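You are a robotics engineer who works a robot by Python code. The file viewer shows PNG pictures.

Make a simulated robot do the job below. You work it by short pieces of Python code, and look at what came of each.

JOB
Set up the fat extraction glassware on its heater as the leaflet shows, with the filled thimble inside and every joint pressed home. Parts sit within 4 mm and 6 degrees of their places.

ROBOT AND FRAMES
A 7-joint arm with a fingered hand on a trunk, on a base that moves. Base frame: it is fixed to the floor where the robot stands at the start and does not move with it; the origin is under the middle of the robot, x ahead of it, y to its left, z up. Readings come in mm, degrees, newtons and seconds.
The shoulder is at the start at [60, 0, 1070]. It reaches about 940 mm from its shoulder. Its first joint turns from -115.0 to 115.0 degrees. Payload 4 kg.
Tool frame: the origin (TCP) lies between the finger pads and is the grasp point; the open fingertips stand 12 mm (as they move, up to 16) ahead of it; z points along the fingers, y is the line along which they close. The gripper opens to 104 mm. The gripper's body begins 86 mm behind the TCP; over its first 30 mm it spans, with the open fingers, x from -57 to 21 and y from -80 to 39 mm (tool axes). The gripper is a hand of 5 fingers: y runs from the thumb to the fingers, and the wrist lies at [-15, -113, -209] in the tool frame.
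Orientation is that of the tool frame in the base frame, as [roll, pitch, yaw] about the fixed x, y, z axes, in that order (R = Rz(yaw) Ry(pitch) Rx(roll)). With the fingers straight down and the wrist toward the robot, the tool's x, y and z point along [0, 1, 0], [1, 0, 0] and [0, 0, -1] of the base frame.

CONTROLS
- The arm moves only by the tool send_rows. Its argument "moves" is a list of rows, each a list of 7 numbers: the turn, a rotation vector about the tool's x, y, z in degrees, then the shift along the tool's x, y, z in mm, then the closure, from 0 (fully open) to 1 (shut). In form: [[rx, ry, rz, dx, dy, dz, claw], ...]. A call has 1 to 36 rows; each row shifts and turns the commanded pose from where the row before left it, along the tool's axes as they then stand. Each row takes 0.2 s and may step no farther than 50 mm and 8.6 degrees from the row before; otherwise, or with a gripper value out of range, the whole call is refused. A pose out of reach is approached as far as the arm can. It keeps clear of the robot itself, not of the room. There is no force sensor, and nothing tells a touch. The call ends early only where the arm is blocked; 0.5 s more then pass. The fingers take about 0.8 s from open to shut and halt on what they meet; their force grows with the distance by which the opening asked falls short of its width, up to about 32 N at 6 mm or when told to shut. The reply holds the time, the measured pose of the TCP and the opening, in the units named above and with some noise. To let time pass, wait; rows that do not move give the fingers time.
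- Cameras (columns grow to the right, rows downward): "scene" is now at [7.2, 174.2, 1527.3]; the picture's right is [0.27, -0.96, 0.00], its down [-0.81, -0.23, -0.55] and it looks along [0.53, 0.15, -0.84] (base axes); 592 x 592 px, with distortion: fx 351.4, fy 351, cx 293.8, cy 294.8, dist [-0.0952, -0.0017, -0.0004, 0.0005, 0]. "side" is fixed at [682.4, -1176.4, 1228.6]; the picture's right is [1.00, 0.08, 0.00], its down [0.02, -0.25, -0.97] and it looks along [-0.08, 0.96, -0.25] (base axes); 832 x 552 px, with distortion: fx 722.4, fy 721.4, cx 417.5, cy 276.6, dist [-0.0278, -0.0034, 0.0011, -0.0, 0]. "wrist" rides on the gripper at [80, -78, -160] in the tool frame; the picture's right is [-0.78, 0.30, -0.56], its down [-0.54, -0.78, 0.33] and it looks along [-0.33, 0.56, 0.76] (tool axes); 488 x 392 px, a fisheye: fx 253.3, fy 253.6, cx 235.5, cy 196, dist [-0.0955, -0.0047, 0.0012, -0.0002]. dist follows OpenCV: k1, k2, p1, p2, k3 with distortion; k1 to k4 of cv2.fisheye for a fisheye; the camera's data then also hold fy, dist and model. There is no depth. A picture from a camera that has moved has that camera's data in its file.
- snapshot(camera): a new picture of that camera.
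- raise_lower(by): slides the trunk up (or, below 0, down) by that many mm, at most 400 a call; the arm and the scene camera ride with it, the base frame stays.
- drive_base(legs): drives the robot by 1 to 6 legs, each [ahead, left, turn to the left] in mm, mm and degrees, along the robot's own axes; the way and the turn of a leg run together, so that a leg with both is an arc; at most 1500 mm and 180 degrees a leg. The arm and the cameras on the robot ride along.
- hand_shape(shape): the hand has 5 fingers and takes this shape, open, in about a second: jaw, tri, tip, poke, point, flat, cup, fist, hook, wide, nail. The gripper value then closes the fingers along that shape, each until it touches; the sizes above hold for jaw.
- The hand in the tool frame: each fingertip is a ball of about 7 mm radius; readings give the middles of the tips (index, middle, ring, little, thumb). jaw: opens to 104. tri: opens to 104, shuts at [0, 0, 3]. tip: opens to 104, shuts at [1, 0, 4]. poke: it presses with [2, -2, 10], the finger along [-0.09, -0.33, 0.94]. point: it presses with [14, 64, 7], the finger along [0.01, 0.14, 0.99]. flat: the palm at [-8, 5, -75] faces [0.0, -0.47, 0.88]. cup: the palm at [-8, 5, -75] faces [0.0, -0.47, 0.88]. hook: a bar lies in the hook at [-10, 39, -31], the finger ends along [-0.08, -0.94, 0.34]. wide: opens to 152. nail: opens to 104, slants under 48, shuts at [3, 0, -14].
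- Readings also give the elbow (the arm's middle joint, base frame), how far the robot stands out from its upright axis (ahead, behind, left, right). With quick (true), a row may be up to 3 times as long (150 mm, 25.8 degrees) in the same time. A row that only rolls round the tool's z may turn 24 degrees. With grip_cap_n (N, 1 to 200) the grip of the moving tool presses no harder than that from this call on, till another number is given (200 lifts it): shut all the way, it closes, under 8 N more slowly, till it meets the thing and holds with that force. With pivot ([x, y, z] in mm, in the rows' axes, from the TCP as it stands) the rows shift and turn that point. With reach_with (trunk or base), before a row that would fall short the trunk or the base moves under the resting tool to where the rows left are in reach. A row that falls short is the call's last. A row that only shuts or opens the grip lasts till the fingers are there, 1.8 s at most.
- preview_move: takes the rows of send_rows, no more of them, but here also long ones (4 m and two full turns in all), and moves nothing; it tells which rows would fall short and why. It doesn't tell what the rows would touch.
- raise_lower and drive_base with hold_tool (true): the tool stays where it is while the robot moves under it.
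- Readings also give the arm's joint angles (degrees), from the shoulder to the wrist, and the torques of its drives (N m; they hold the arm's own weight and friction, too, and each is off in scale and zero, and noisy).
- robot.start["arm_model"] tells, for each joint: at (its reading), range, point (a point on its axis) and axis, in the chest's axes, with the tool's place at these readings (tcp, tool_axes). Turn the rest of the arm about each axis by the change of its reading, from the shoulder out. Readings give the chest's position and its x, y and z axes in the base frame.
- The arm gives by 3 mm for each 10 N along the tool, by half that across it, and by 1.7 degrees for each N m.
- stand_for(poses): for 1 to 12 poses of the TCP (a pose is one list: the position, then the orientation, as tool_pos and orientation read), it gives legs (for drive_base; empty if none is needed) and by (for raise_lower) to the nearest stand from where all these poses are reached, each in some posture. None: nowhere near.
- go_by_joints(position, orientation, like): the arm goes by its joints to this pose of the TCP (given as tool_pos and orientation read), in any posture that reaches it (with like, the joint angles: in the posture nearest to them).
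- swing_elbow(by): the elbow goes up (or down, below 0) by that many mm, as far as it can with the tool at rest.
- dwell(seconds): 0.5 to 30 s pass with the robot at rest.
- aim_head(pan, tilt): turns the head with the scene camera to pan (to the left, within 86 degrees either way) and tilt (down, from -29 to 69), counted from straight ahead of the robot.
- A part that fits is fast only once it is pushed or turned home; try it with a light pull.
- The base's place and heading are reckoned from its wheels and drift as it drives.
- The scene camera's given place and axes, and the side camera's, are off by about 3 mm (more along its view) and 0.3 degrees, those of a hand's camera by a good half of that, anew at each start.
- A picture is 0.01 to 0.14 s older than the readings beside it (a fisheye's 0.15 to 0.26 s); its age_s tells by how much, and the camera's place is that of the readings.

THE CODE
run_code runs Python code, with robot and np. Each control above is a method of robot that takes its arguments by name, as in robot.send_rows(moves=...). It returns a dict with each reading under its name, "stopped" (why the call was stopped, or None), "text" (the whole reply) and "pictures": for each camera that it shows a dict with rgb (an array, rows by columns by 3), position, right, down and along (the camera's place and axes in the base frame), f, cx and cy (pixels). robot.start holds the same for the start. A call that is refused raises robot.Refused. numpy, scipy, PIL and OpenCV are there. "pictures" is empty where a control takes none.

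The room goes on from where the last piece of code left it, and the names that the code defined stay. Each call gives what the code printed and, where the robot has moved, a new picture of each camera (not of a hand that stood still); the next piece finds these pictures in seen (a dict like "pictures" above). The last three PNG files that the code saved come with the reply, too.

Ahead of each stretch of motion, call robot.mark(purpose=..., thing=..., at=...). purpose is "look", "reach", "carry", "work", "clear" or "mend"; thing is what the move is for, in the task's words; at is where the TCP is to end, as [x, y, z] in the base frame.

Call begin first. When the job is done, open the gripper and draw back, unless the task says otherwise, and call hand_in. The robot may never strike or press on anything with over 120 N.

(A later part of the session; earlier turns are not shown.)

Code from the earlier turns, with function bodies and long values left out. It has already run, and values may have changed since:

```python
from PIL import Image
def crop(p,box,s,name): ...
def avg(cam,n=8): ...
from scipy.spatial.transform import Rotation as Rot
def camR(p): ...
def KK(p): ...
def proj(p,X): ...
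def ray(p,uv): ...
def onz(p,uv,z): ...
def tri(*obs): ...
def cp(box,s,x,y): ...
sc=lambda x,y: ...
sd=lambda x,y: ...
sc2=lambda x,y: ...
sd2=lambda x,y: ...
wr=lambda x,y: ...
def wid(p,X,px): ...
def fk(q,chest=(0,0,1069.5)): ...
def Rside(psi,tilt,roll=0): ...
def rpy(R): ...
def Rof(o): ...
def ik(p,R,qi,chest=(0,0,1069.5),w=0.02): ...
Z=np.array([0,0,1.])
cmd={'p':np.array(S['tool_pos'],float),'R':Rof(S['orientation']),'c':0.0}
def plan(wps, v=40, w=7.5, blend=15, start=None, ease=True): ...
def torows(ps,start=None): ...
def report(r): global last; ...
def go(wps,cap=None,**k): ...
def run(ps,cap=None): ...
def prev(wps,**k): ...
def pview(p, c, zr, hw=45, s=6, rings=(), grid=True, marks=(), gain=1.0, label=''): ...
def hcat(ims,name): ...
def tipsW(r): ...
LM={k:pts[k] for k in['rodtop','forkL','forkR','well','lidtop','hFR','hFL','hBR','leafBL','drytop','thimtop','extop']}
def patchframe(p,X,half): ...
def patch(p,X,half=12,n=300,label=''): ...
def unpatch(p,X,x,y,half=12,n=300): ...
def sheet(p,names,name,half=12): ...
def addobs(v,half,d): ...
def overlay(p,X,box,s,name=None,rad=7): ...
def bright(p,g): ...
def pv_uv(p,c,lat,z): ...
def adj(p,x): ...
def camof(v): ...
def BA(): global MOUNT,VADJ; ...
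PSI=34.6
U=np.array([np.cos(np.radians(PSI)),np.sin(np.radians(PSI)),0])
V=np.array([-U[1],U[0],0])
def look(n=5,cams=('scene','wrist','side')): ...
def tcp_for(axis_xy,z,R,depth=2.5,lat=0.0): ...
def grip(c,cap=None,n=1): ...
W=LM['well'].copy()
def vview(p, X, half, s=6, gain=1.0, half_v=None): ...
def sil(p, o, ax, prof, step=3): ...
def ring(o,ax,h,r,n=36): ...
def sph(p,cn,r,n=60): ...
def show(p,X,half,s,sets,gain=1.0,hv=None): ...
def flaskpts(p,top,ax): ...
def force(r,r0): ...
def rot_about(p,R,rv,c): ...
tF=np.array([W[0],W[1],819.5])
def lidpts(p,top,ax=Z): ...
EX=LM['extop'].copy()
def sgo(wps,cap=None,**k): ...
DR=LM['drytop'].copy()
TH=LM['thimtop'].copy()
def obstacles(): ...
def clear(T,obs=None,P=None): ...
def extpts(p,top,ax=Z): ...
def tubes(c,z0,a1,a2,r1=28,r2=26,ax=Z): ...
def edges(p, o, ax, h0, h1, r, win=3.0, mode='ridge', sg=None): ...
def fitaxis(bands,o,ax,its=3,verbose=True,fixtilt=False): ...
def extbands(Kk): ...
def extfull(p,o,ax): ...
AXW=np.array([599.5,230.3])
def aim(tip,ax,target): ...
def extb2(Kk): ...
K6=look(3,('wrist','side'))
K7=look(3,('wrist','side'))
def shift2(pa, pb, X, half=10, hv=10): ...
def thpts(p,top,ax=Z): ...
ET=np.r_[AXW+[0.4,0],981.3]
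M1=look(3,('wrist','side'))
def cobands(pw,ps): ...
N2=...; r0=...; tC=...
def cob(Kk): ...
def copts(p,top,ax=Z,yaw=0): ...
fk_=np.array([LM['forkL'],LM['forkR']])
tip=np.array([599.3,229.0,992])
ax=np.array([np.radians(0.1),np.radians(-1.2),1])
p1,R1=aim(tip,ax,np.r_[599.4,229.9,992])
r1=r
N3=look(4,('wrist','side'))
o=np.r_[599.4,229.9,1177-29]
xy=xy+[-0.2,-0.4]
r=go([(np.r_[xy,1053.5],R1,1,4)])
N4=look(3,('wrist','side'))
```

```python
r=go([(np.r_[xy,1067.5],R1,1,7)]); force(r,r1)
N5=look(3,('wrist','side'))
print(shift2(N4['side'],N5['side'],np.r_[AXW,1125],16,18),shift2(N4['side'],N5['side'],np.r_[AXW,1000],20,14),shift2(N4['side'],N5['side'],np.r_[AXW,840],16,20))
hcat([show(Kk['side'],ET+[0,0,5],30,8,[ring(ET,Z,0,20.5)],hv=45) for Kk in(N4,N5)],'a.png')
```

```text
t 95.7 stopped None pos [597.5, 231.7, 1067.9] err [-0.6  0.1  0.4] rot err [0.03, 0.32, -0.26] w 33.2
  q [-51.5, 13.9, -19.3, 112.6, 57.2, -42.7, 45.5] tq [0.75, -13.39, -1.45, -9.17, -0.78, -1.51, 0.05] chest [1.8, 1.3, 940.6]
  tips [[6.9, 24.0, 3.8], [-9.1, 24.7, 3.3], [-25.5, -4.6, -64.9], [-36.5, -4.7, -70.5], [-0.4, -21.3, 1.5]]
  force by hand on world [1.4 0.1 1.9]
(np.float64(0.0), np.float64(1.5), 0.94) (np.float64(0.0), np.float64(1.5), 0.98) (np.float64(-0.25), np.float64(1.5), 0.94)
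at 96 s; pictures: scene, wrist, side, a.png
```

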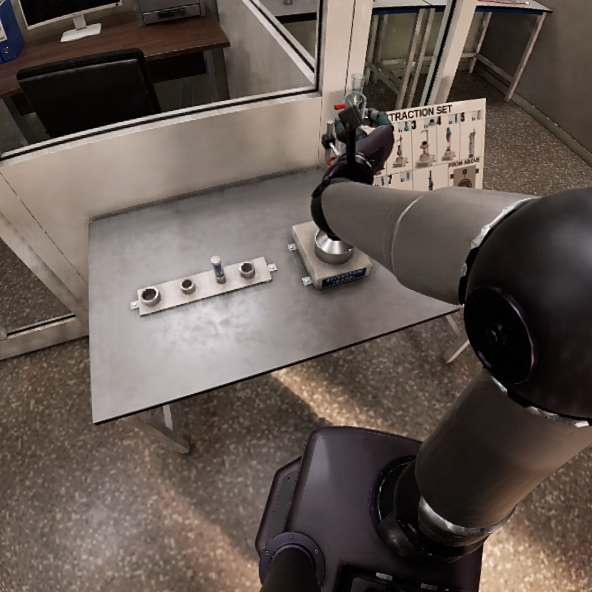

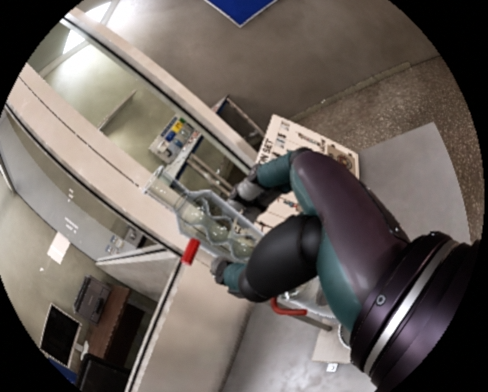

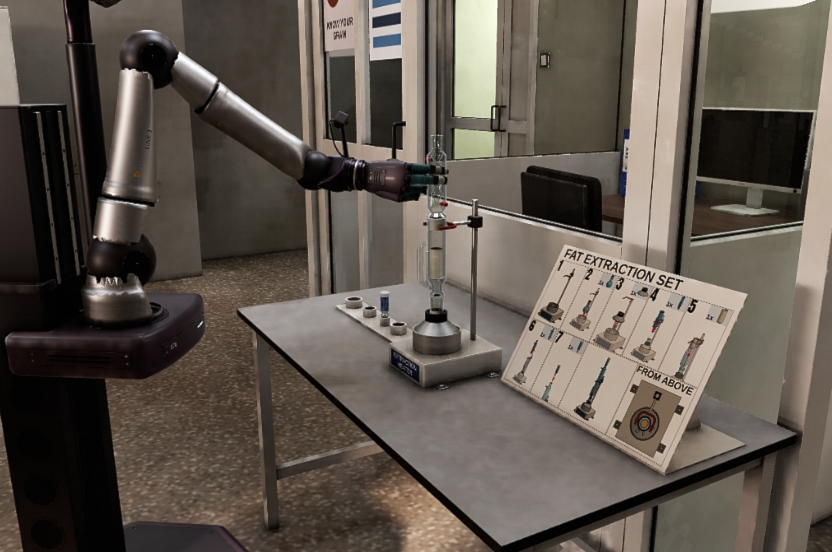

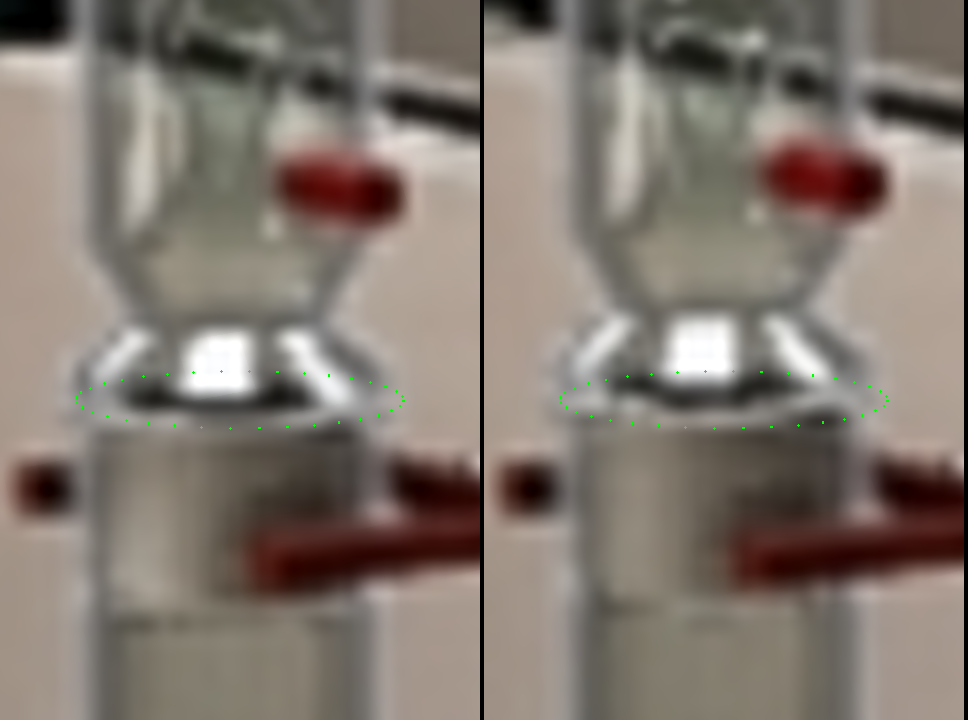

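```python
for z,h in((826,6),(815,6),(805,6),(795,5),(775,8)): print(z,shift2(N4['side'],N5['side'],np.r_[AXW,z],18,h),shift2(K6['side'],N4['side'],np.r_[AXW,z],18,h),shift2(K6['side'],K7['side'],np.r_[AXW,z],18,h))
ims=[show(Kk['side'],np.r_[AXW,810],26,8,[ring(tF,Z,0,15)],hv=40,gain=1.4) for Kk in(K6,N4,N5)]
a=np.array(vview(N4['side'],np.r_[AXW,810],26,8,half_v=40)[0]).astype(float); b=np.array(vview(N5['side'],np.r_[AXW,810],26,8,half_v=40)[0]).astype(float)
ims.append(Image.fromarray(np.clip(128+3*(b-a),0,255).astype('uint8')))
hcat(ims,'a.png')
```

```text
826 (np.float64(-0.25), np.float64(1.5), 0.97) (np.float64(-0.25), np.float64(-0.25), 0.94) (np.float64(0.0), np.float64(0.25), 0.98)
815 (np.float64(0.0), np.float64(1.25), 0.93) (np.float64(-0.5), np.float64(-0.5), 0.92) (np.float64(0.0), np.float64(-0.0), 0.98)
805 (np.float64(0.0), np.float64(0.5), 0.99) (np.float64(-0.25), np.float64(2.0), 0.81) (np.float64(0.0), np.float64(-0.25), 0.99)
795 (np.float64(0.0), np.float64(0.75), 0.96) (np.float64(-0.25), np.float64(-0.0), 0.96) (np.float64(0.0), np.float64(-0.0), 1.0)
775 (np.float64(0.25), np.float64(-0.25), 0.96) (np.float64(0.0), np.float64(-0.0), 0.98) (np.float64(-0.25), np.float64(-0.0), 0.98)
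at 96 s; pictures: a.png
```

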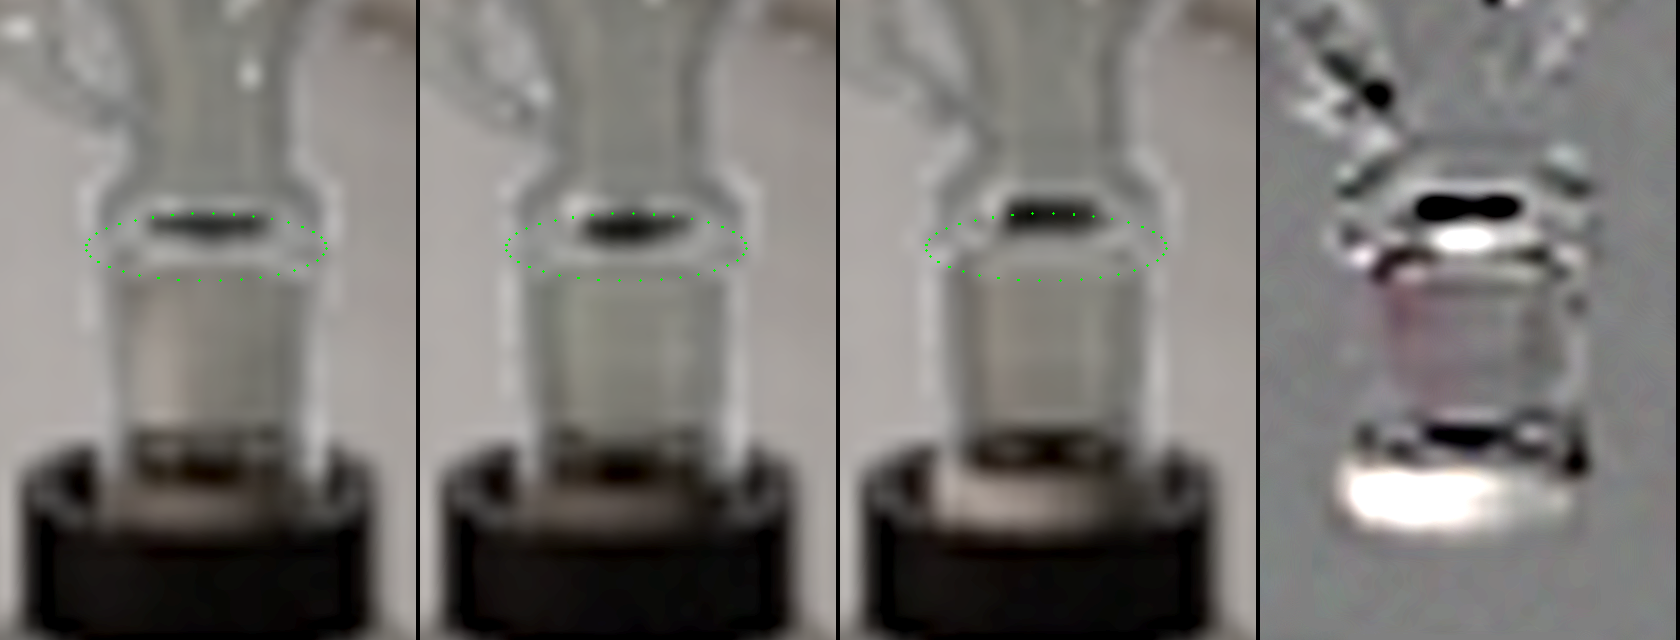

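```python
r=go([(np.r_[xy,1054.5],R1,1,5)]); force(r,r1)
robot.mark(purpose='clear',thing='condenser',at=(np.r_[xy,1063]-65*U).tolist())
r=run([(np.r_[xy,1059],R1,1),(np.r_[xy,1062.5],R1,1),(np.r_[xy,1063],R1,0.58),(np.r_[xy,1063],R1,0.42)])
N6=look(4,('wrist','side'))
CT=np.r_[599.3,230.0,1140.5]
o,ax=fitaxis(cob(N6),CT,[0,0,1]); print(o,np.round(np.degrees(ax[:2]),2).tolist())
print(shift2(N4['side'],N6['side'],np.r_[AXW,1125],16,18),shift2(N4['side'],N6['side'],np.r_[AXW,1000],20,14),shift2(N4['side'],N6['side'],np.r_[AXW,830],16,20))
def drpts(p,top,ax=Z): return np.vstack([ring(top,ax,0,11.5),sil(p,top,ax,[(-48,10.5),(-10,10.5),(-9,11.5),(0,11.5)],4)])
hcat([show(N6['wrist'],CT-[0,0,75],45,4.5,[copts(N6['wrist'],CT),extpts(N6['wrist'],ET),fk_],hv=120),show(N6['side'],CT-[0,0,100],45,4.5,[copts(N6['side'],CT),extpts(N6['side'],ET),fk_],hv=120),show(N6['side'],DR-[0,0,45],25,8,[drpts(N6['side'],DR)],hv=60),show(M1['wrist'],DR-[0,0,35],25,8,[drpts(M1['wrist'],DR)],hv=60)],'a.png')
```

```text
t 96.9 stopped None pos [597.8, 230.6, 1064.2] err [-0.3 -1.   9.7] rot err [0.12, -0.56, -0.33] w 33.0
  q [-51.1, 14.9, -19.1, 113.0, 55.3, -44.0, 48.0] tq [0.84, -3.91, -0.03, -0.88, 0.33, 1.23, -0.28] chest [-0.1, 1.2, 939.5]
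  tips [[7.8, 23.0, 4.3], [-9.1, 24.7, 3.3], [-25.5, -4.6, -64.9], [-36.5, -4.7, -70.5], [1.4, -21.3, 1.7]]
  force by hand on world [  2.3   0.3 -15.1]
t 99.0 stopped None pos [597.8, 231.3, 1065.1] err [-0.3 -0.3  2.1] rot err [0.05, 0.21, -0.16] w 60.3
  q [-51.3, 14.2, -19.0, 112.9, 56.7, -43.2, 46.3] tq [0.54, -10.98, -1.14, -7.31, -0.59, -0.99, -0.01] chest [0.9, 0.9, 940.5]
  tips [[8.0, 37.1, 4.5], [-8.2, 37.1, 4.1], [-24.6, -6.7, -55.3], [-35.6, -7.8, -63.0], [0.7, -38.2, 3.3]]
[('f253', -14.0, 0.01, 9.7), ('f253', -64.0, -0.02, 18.4), ('f253', -43.5, 0.08, 18.7), ('r722', -14.0, -0.18, 9.3), ('r722', -112.5, 0.72, 17.0), ('r722', -143.0, -0.55, 18.1)]
[ 599.6  229.7 1140.5] [-0.19, 0.58]
(np.float64(1.25), np.float64(-0.25), 0.89) (np.float64(1.25), np.float64(-0.0), 0.96) (np.float64(0.5), np.float64(-0.0), 0.93)
at 99 s; pictures: scene, wrist, side, a.png
```

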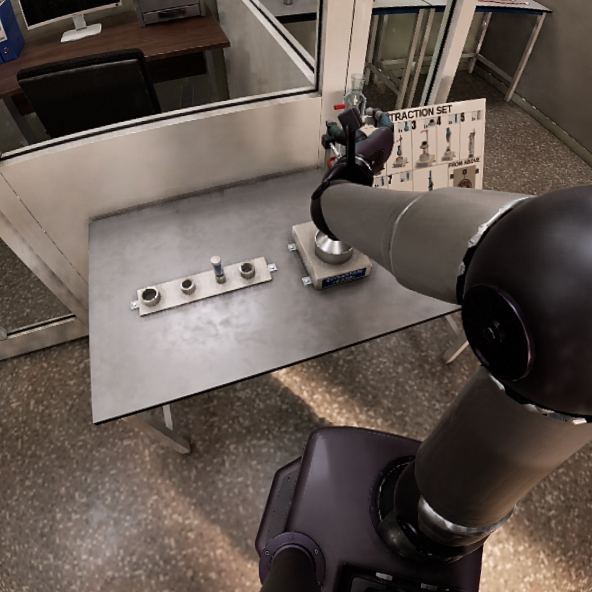

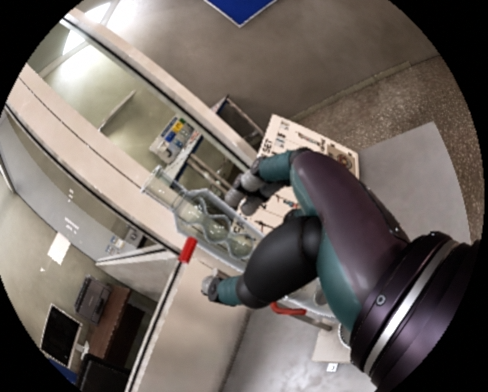

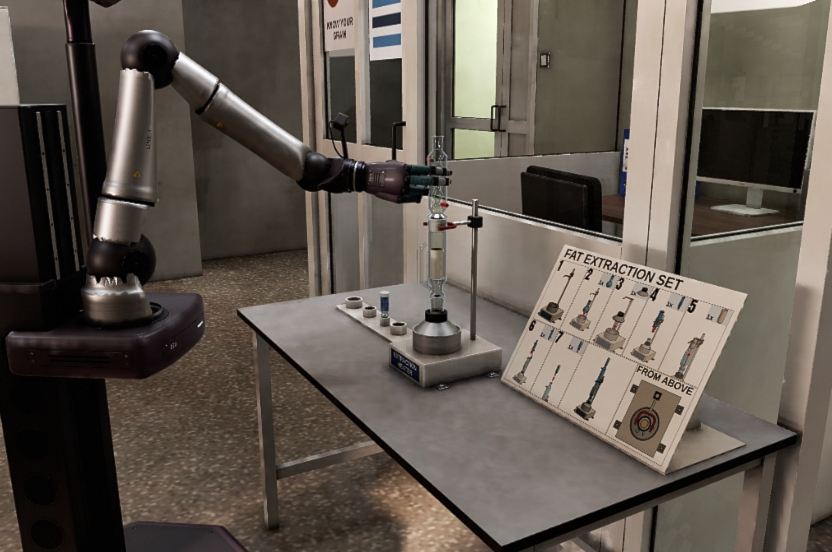

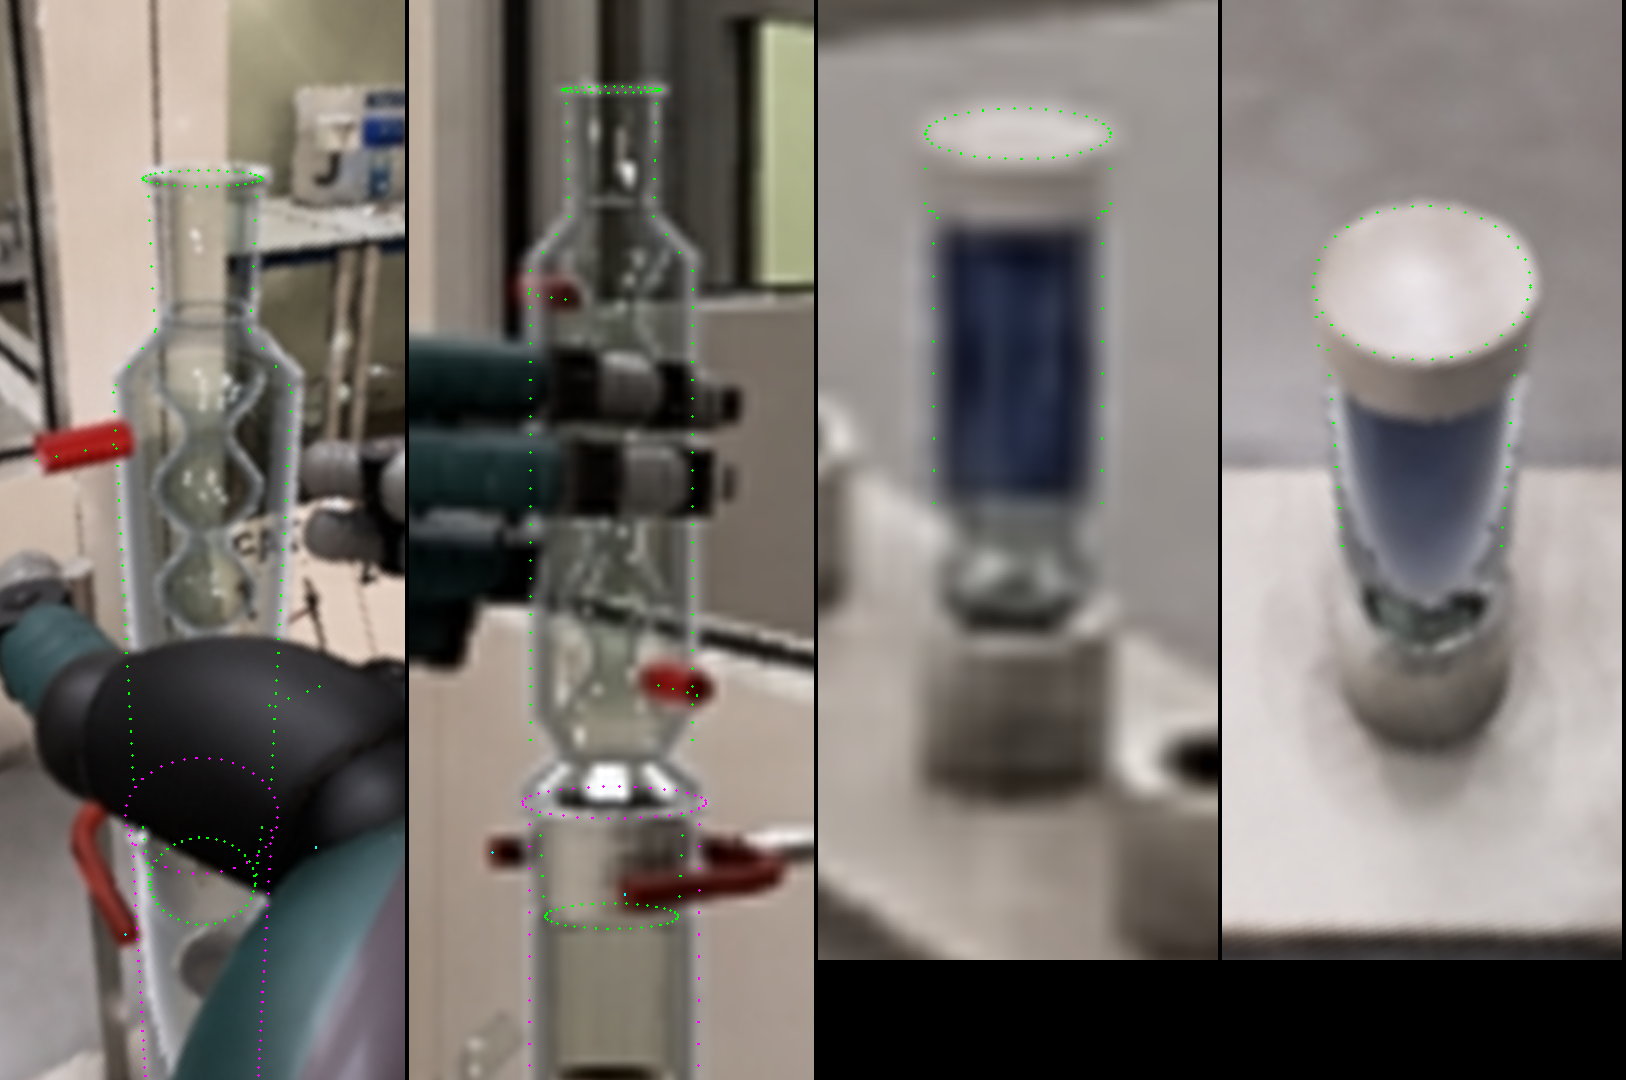

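```python
CT=np.r_[599.8,229.6,1140.5]; DR[:2]=[458.0,490.7]
RD=Rside(PSI+3,12); GD=tcp_for(DR,726,RD,3.0,-0.3)
robot.mark(purpose='reach',thing='drying tube',at=GD.tolist())
p0=cmd['p'].copy()
wps=[(p0-62*U,R1,0.42,25),(p0-85*U+120*V-[0,0,70],Rside(PSI+1,9),0.45),(GD-70*U-25*V+[0,0,60],RD,0.5),(GD-35*RD[:,2],RD,0.55,28),(GD,RD,0.64,15)]
for pp,RR,cc in plan(wps,v=42):
    T=np.eye(4);T[:3,:3]=RR;T[:3,3]=pp; print(clear(T,[(W[:2],21,660,1141),(W[:2]+28*V[:2],10,1085,1100),(W[:2]-25*U[:2],18,830,935),(W[:2]+15*U[:2],42,962,972),(TH[:2],20,660,690),(EX[:2],18,660,690),(EX[:2],900,600,667)])[:2],end=' ')
r=sgo(wps,v=42)
if r:
    O0=look(4)
    print((tipsW(r)-np.r_[DR[:2],0])@np.array([U,V,Z]).T)
    hcat([show(O0[k],DR-[0,0,35],40,6,[drpts(O0[k],DR),tipsW(r)],hv=60) for k in('wrist','side')]+[show(O0['scene'],CT-[0,0,100],40,4,[copts(O0['scene'],CT),extpts(O0['scene'],ET)],hv=120),show(O0['side'],CT-[0,0,100],40,4,[copts(O0['side'],CT),extpts(O0['side'],ET)],hv=120)],'a.png')
```

```text
(np.float64(10.2), 0) (np.float64(13.9), 0) (np.float64(27.6), 0) (np.float64(33.5), 0) (np.float64(37.3), 0) (np.float64(56.0), 0) (np.float64(72.0), 3) (np.float64(84.9), 3) (np.float64(104.2), 3) (np.float64(128.9), 2) (np.float64(146.8), 6) (np.float64(113.9), 6) (np.float64(82.6), 6) (np.float64(58.0), 6) (np.float64(36.8), 6) (np.float64(23.8), 6) (np.float64(19.8), 6) (np.float64(17.5), 6) (np.float64(17.0), 6) 19 rows: every row is in reach
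fingertips at the last pose, as now bent (base frame): [[483.0, 463.0, 734.0], [480.0, 461.0, 719.0], [405.0, 458.0, 714.0], [396.0, 453.0, 705.0], [435.0, 520.0, 727.0]]
t 103.4 stopped None pos [455.5, 488.5, 726.5] err [-0.4 -0.2 -0.1] rot err [0.09, 0.19, 0.08] w 38.1
  q [-71.3, 67.8, -1.4, 86.2, 77.2, -71.9, 57.7] tq [0.94, -21.74, -1.82, -3.95, -0.62, -1.05, -0.05] chest [0.8, 2.3, 939.9]
  tips [[8.4, 26.0, 3.6], [-9.2, 26.4, 3.5], [-24.6, -6.7, -55.3], [-35.9, -9.0, -62.0], [1.0, -24.8, 2.9]]
[[  3.4 -26.1 733.9]
 [ -0.4 -26.6 716.7]
 [-62.8   3.2 714.1]
 [-71.8   5.  704.4]
 [ -1.6  24.5 727. ]]
at 103 s; pictures: scene, wrist, side, a.png
```

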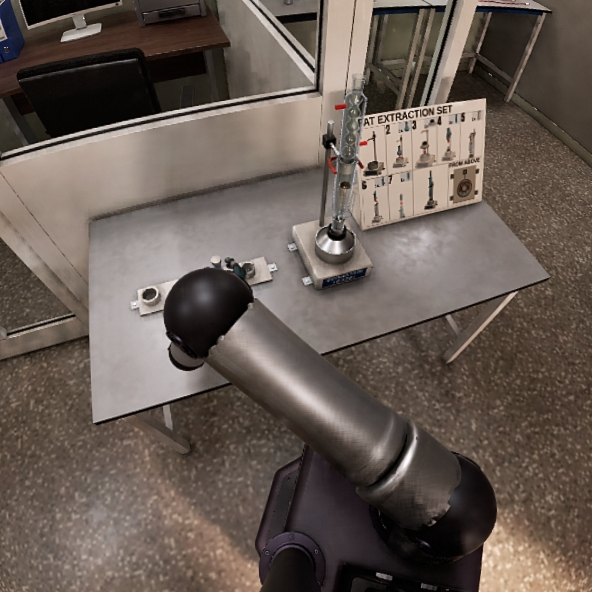

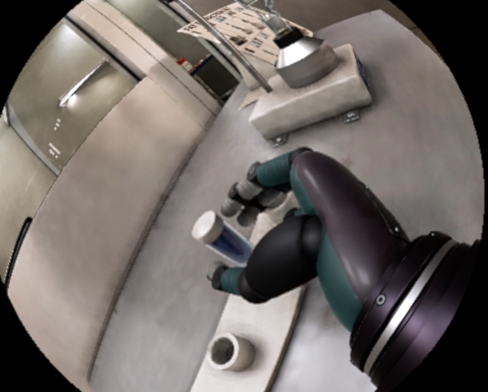

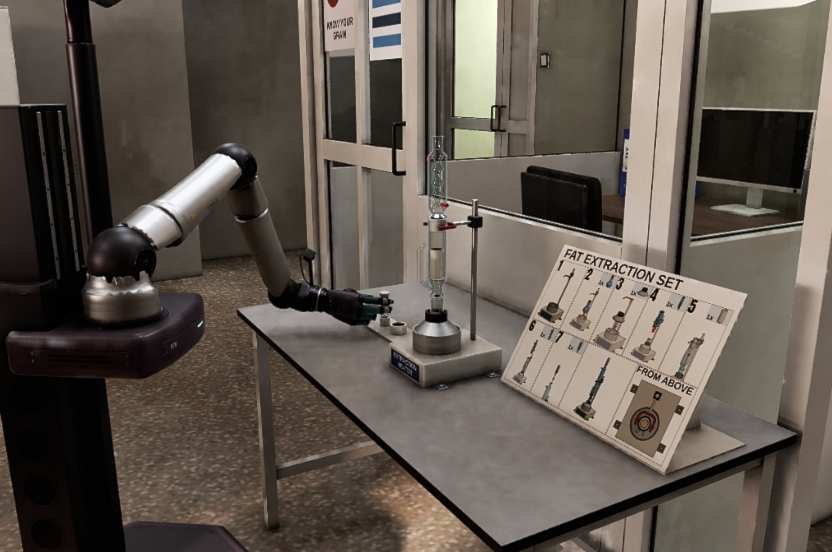

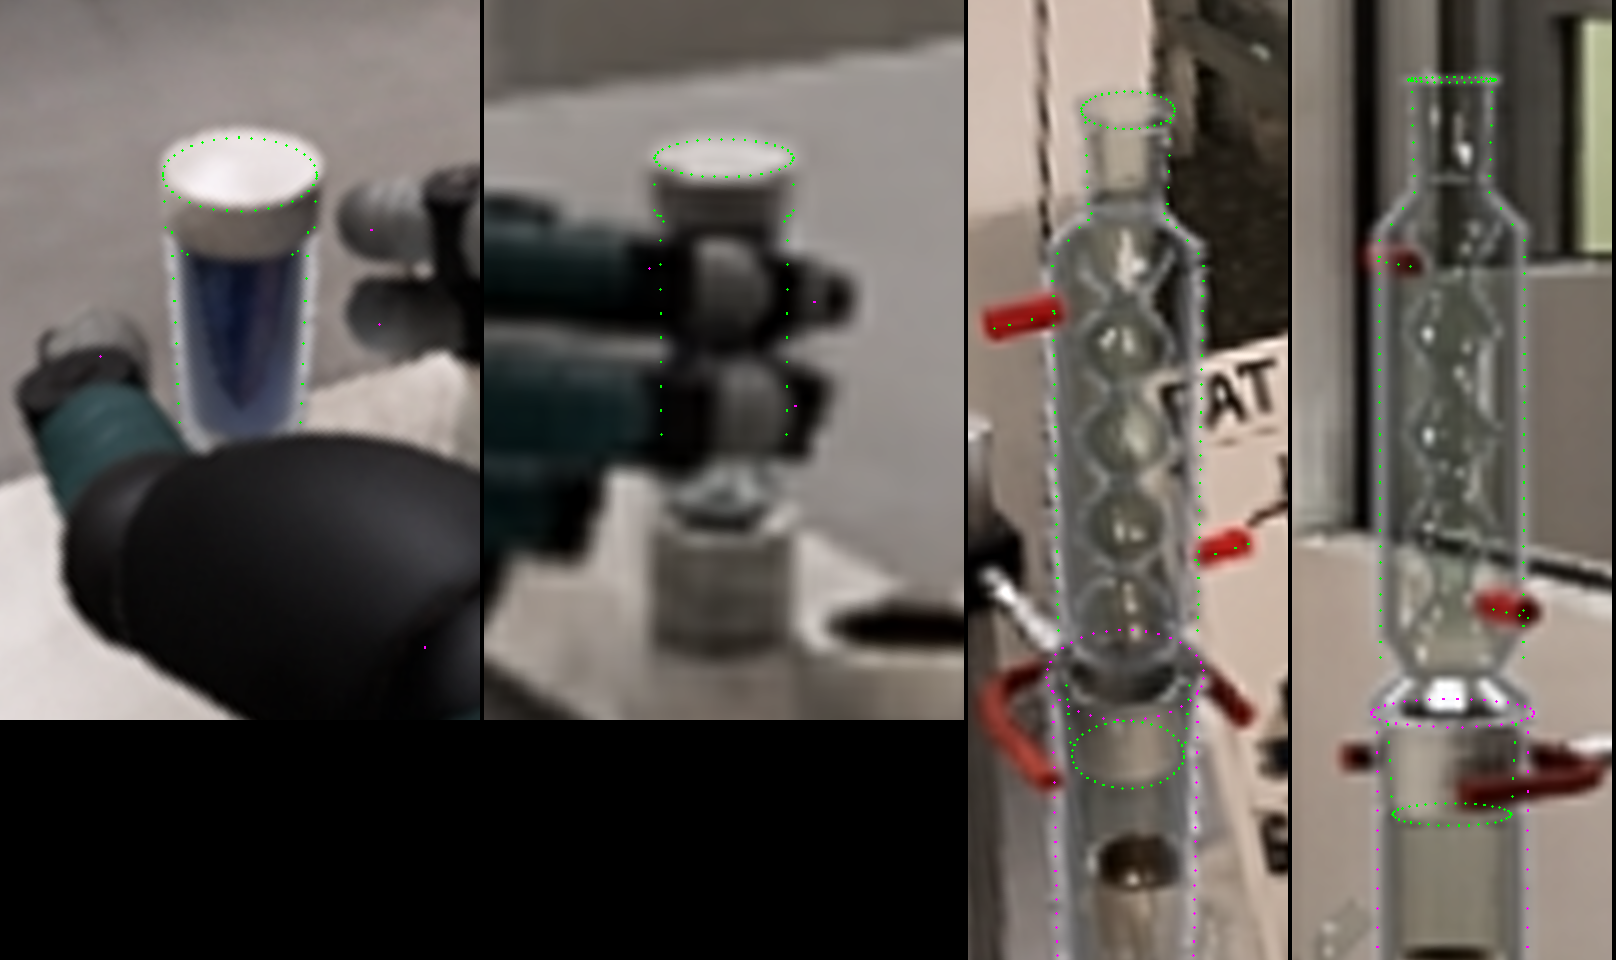

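```python
r=grip(1.0,22); pD=np.array(r['tool_pos'])
O1=look(3,('wrist',))
PD=np.r_[CT[:2]+GD[:2]-DR[:2],1208.5]
robot.mark(purpose='carry',thing='drying tube',at=(PD-[0,0,33]).tolist())
wps=[(GD+[0,0,32],RD,1,14),(PD+170*V-10*U-[0,0,90],RD,1),(PD+70*V+[0,0,12],RD,1),(PD+[0,0,6],RD,1,25),(PD,RD,1,10)]
r=sgo(wps,v=42)
if r:
    O2=look(); r0=r
    tD=DR+np.array(r['tool_pos'])-pD; print(tD)
    def drfull(p,top,ax=Z): return np.vstack([drpts(p,top,ax),sil(p,top,ax,[(-85,6.2),(-63,7.3)],4),ring(top,ax,-85,6.2,20)])
    hcat([show(O1['wrist'],DR-[0,0,45],32,6,[drpts(O1['wrist'],DR)],hv=90),show(O2['wrist'],tD-[0,0,75],32,6,[drfull(O2['wrist'],tD),copts(O2['wrist'],CT)],hv=100),show(O2['side'],tD-[0,0,65],32,7,[drfull(O2['side'],tD),copts(O2['side'],CT)],hv=80,gain=1.3),show(O2['scene'],tD-[0,0,65],32,6,[drfull(O2['scene'],tD),copts(O2['scene'],CT)],hv=90)],'a.png')
```

```text
t 104.8 stopped None pos [455.5, 488.5, 726.7] err [-0.4 -0.2  0.1] rot err [0.09, 0.19, 0.08] w 17.8
  q [-71.3, 67.8, -1.4, 86.2, 77.2, -71.9, 57.6] tq [0.57, -21.22, -1.69, -3.93, -0.55, -1.16, 0.02] chest [0.8, 2.3, 939.9]
  tips [[9.3, 14.1, 4.2], [-8.9, 13.2, 3.2], [-24.9, -7.0, -57.9], [-36.5, -7.8, -65.0], [-0.7, -17.6, 3.0]]
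21 rows: every row is in reach
fingertips at the last pose, as now bent (base frame): [[611.0, 220.0, 1217.0], [607.0, 218.0, 1200.0], [545.0, 196.0, 1197.0], [537.0, 191.0, 1188.0], [590.0, 243.0, 1209.0]]
t 109.4 stopped None pos [597.8, 228.2, 1209.6] err [0.1 0.6 1.1] rot err [0.03, 0.03, 0.1] w 15.5
  q [-45.6, 2.0, -13.9, 96.4, 95.2, -31.1, -6.8] tq [1.0, -8.59, -0.6, -8.76, -0.8, 0.06, 0.03] chest [-0.5, 1.3, 939.0]
  tips [[7.9, 13.8, 4.0], [-10.2, 14.8, 3.2], [-25.4, -4.2, -64.6], [-37.5, -6.2, -70.0], [-0.1, -16.8, 3.6]]
[ 600.3  230.4 1235.2]
at 109 s; pictures: scene, wrist, side, a.png
```

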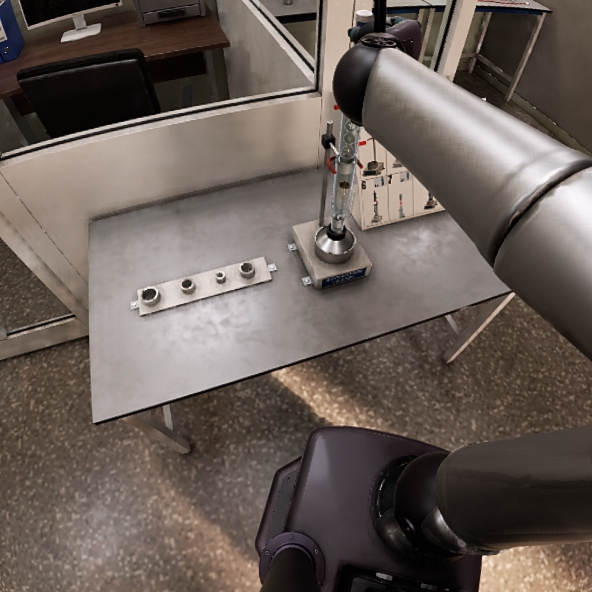

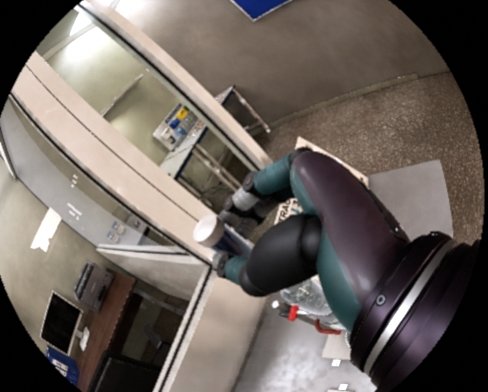

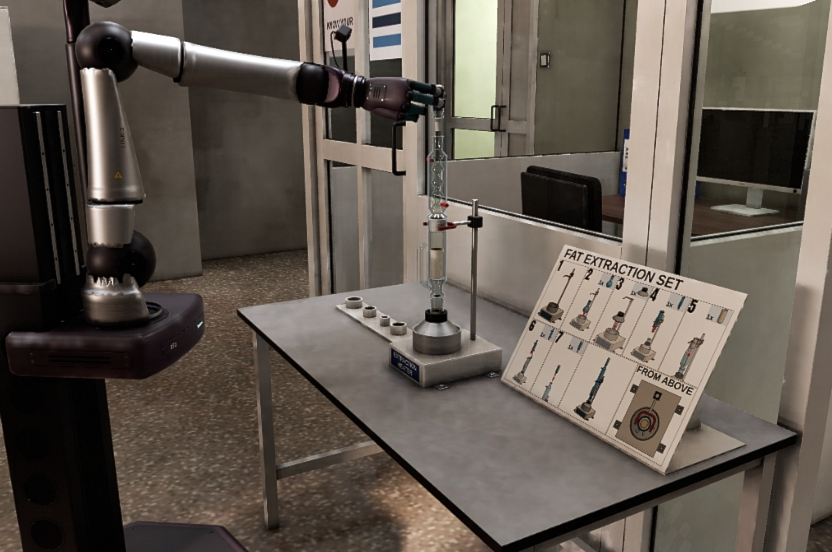

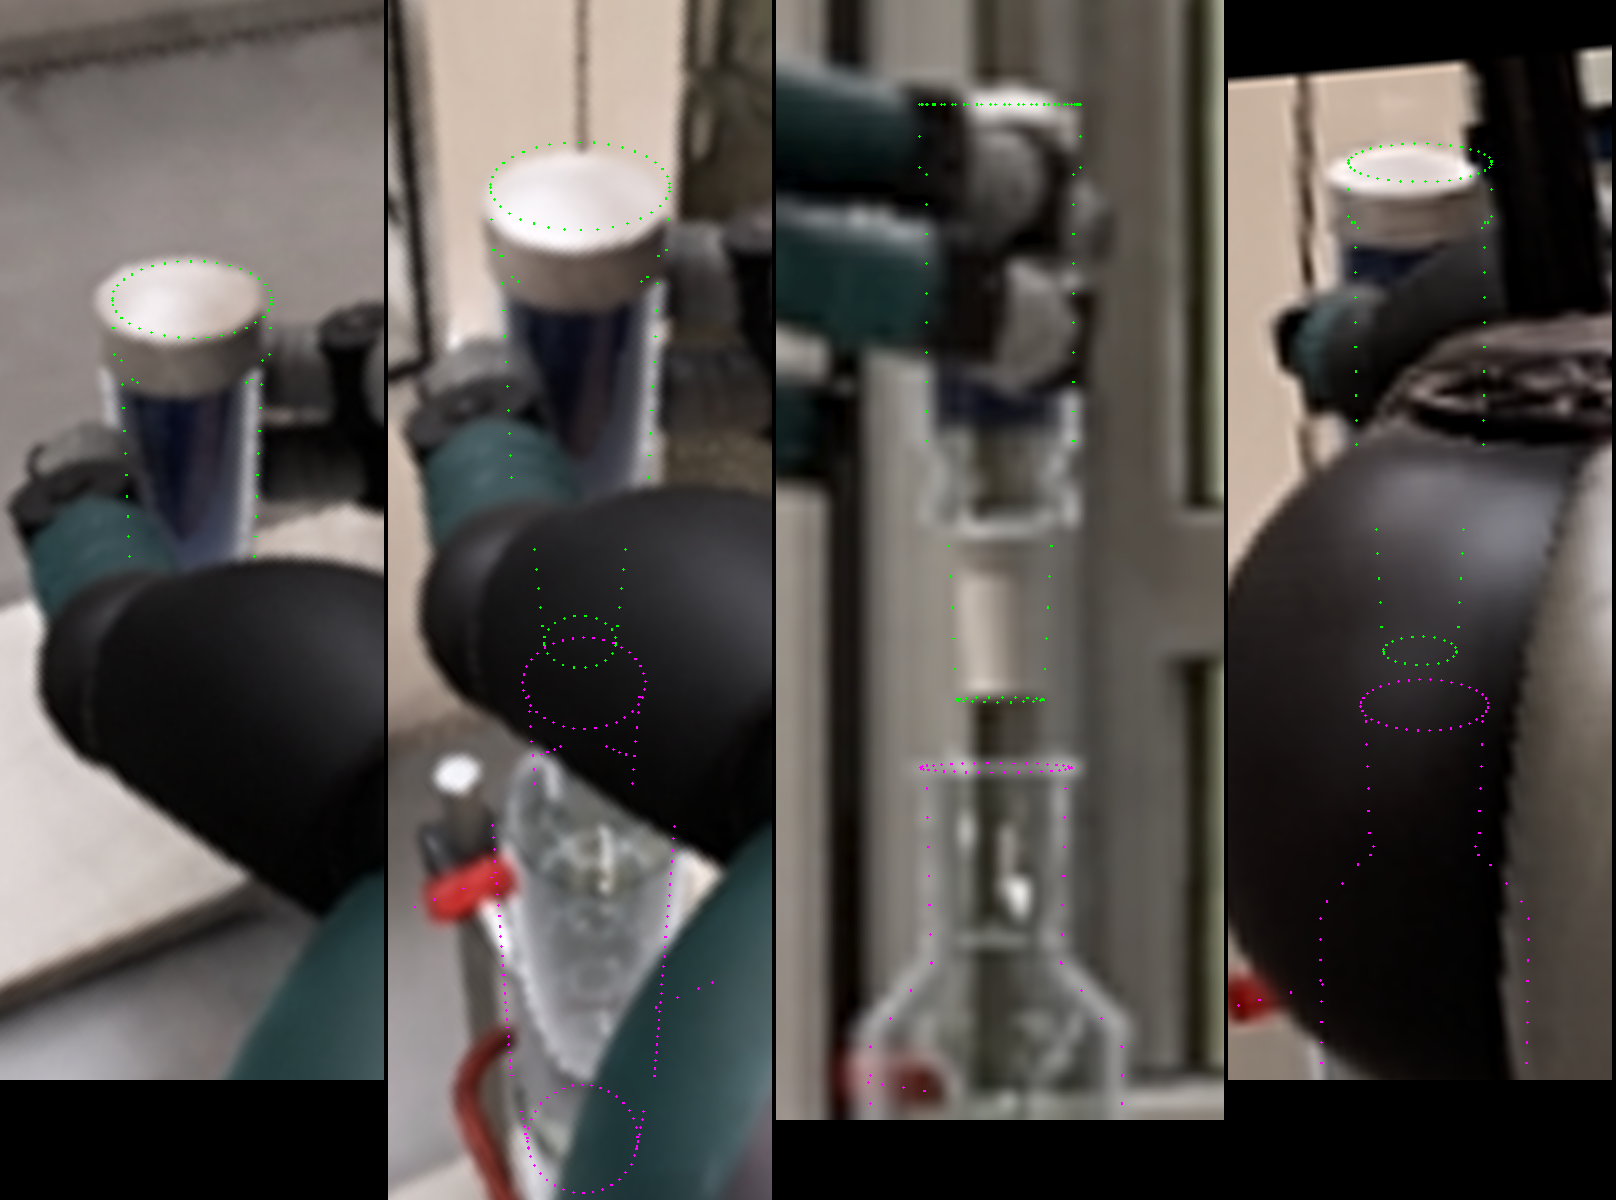

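```python
pw=O2['wrist']
nipU=CT+[0,0,-47.3]+V*35.3
LMX={'rodtop':LM['rodtop'],'forkL':LM['forkL'],'nipU':CT+[0,0,-47.3]+V*27,'leafTR':LM['leafTR'],'leafBR':LM['leafBR'],'tFR':LM['tFR'],'hBL':LM['hBL']}
o_=Image.new('RGB',(1500,900))
for j,pp in enumerate((pw,O0['scene'],O2['scene'])):
  for i,k in enumerate(['rodtop','forkL','nipU','leafTR','tFR']): o_.paste(patch(pp,LMX[k],12,label=k),(i*300,j*300))
o_.save('a.png')
hcat([show(pw,tD-[0,0,22],22,14,[drpts(pw,tD+[0,0,-1.5])],hv=38),show(O1['wrist'],DR-[0,0,22],22,14,[drpts(O1['wrist'],DR)],hv=38),show(O2['scene'],tD-[0,0,12],22,14,[drpts(O2['scene'],tD+[0,3,-1.5])],hv=25)],'b.png')
for pp,t_ in((pw,tD),(O1['wrist'],DR),(O0['wrist'],DR)):
    print([np.round(edges(pp,t_,Z,a,b,10.5,2.5)[:2],2).tolist() for a,b in((-16,-12),(-21,-16),(-26,-21),(-32,-26),(-38,-32),(-44,-38))])
print([np.round(edges(O2['side'],tD,Z,a,b,rr,2.5,m)[:2],2).tolist() for a,b,rr,m in((-46,-41,10.5,'ridge'),(-46,-41,8.7,'step'),(-60,-56,10,'ridge'),(-83,-70,6.5,'step'))],[np.round(edges(O2['side'],CT,Z,a,b,9.5,2.5)[:2],2).tolist() for a,b in((-12,-4),(-24,-12))])
```

```text
[[-0.97, 11.68], [-0.45, 10.85], [-0.22, 10.78], [-0.45, 10.7], [-0.72, 10.93], [0.6, 9.36]]
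[[-1.72, 11.18], [-1.57, 10.88], [-1.52, 10.78], [0.33, 8.88], [0.55, 8.61], [-2.07, 10.93]]
[[0.2, 10.9], [0.38, 10.78], [0.33, 10.68], [0.33, 10.53], [0.4, 10.3], [0.38, 9.93]]
[[-0.68, 10.72], [-0.7, 8.85], [-0.13, 10.22], [1.65, 7.35]] [[-0.3, 9.45], [-0.35, 9.15]]
at 109 s; pictures: a.png, b.png
```

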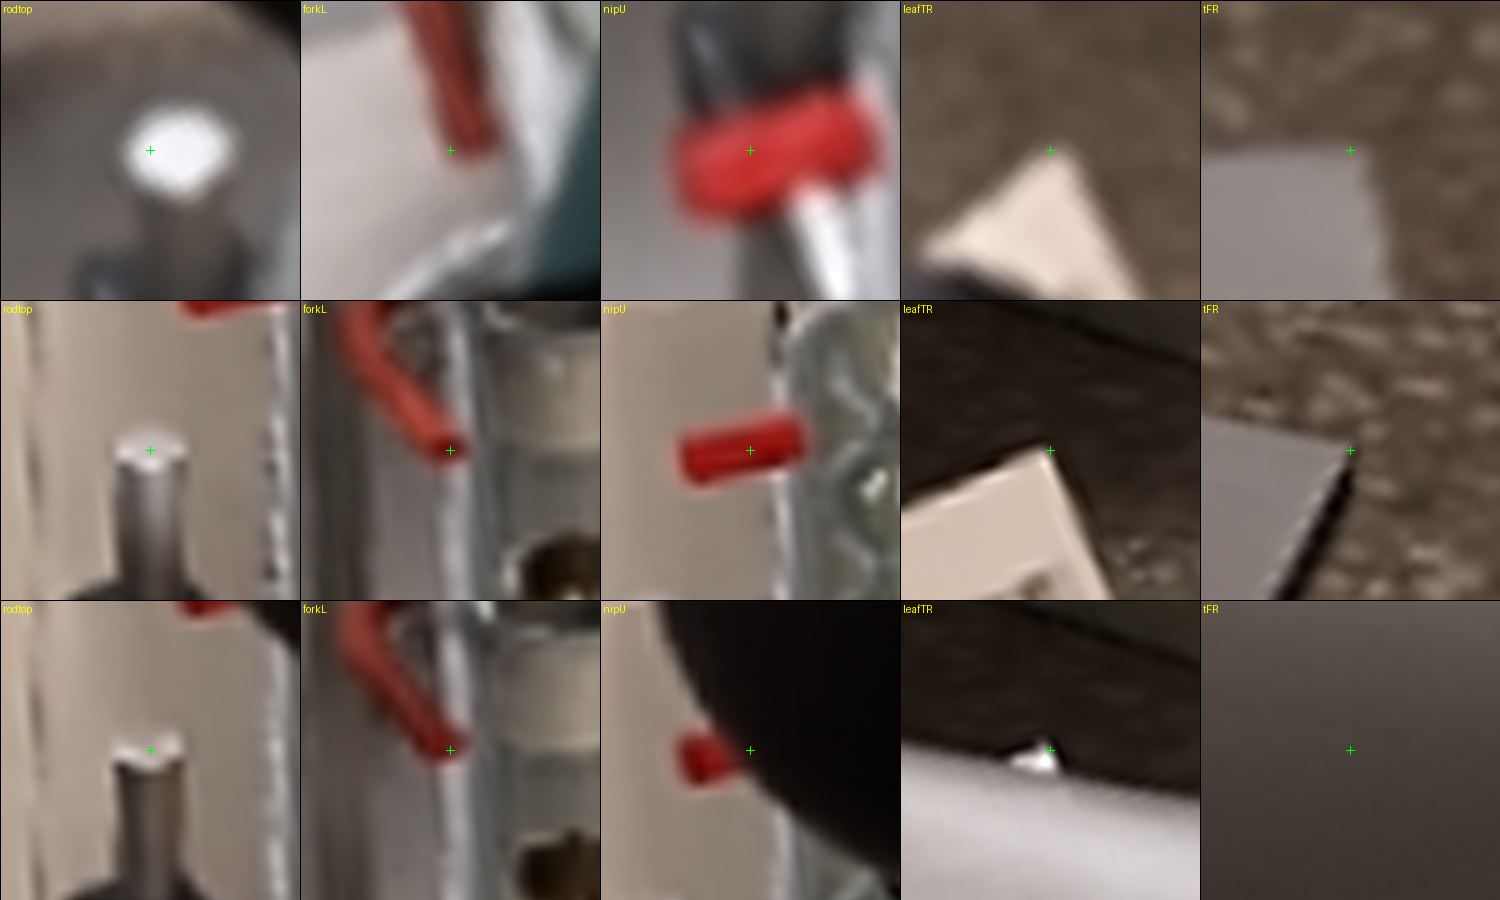

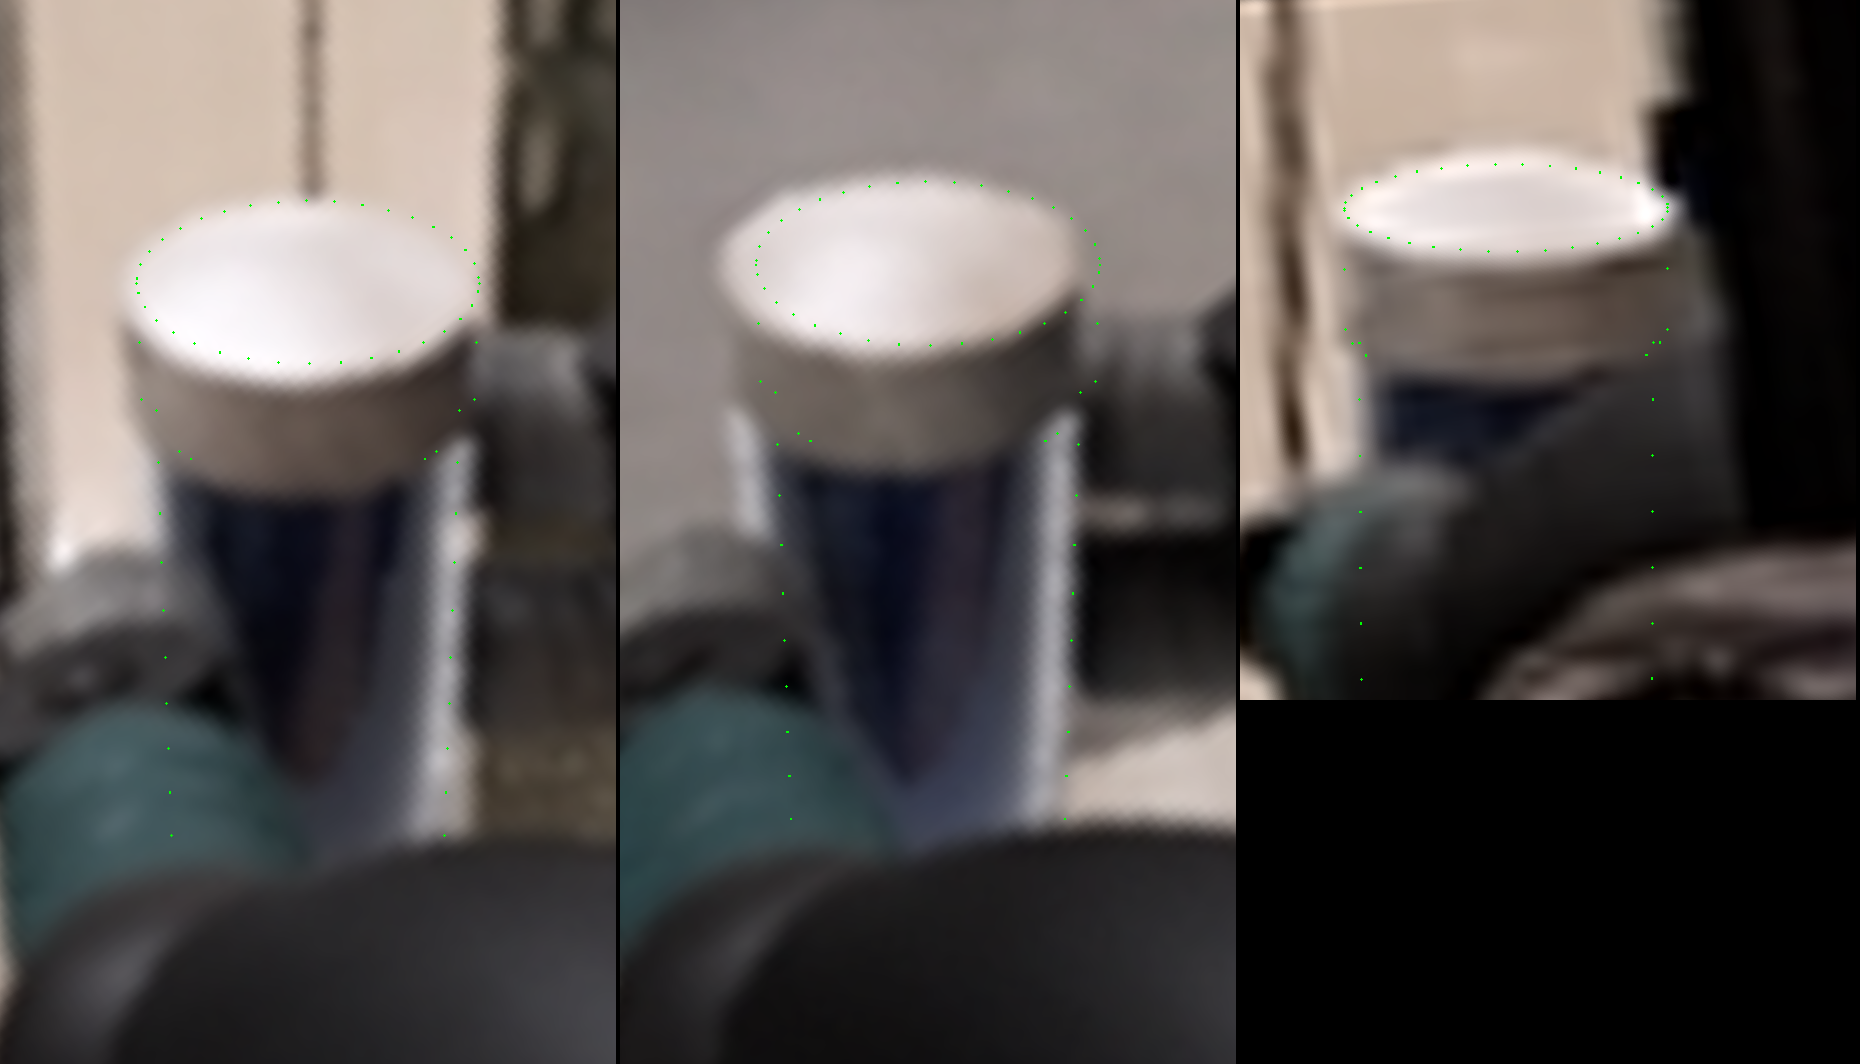

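```python
tip=np.array([600.5,232.6,1150.5]); ax=np.array([np.radians(-0.6),np.radians(0.6),1])
p1,R1=aim(tip,ax,np.r_[599.6,230.2,1150.5]); xy=p1[:2].copy(); print(p1)
r=sgo([(p1-[0,0,4],R1,1,4),(p1-[0,0,14],R1,1,4)]); force(r,r0); r1=r
O3=look(4)
tD=np.r_[599.6,230.2,1234-14]
hcat([show(O3['wrist'],tD-[0,0,70],32,6,[drfull(O3['wrist'],tD),copts(O3['wrist'],CT)],hv=100),show(O3['side'],tD-[0,0,65],28,8,[drfull(O3['side'],tD),copts(O3['side'],CT)],hv=75,gain=1.3),show(O3['scene'],tD-[0,0,65],32,6,[drfull(O3['scene'],tD),copts(O3['scene'],CT)],hv=90)],'a.png')
print(shift2(O2['side'],O3['side'],np.r_[AXW,1105],20,14))
```

```text
[ 597.4  224.6 1208.5]
6 rows: every row is in reach
fingertips at the last pose, as now bent (base frame): [[611.0, 217.0, 1202.0], [607.0, 214.0, 1185.0], [541.0, 186.0, 1185.0], [533.0, 183.0, 1174.0], [589.0, 240.0, 1194.0]]
t 111.1 stopped None pos [597.1, 224.1, 1194.9] err [-0.3 -0.5  0.4] rot err [-0.14, 0.1, -0.08] w 15.1
  q [-45.3, 1.9, -14.0, 98.3, 93.5, -30.6, -4.3] tq [0.38, -9.4, -0.24, -8.8, -0.68, -0.1, 0.01] chest [-0.5, 1.3, 939.0]
  tips [[7.9, 13.8, 4.0], [-10.2, 14.8, 3.2], [-25.4, -4.2, -64.6], [-37.5, -6.2, -70.0], [-0.1, -16.8, 3.6]]
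  force by hand on world [-3.4 -0.7  0.3]
(np.float64(0.0), np.float64(-0.0), 1.0)
at 111 s; pictures: scene, wrist, side, a.png
```

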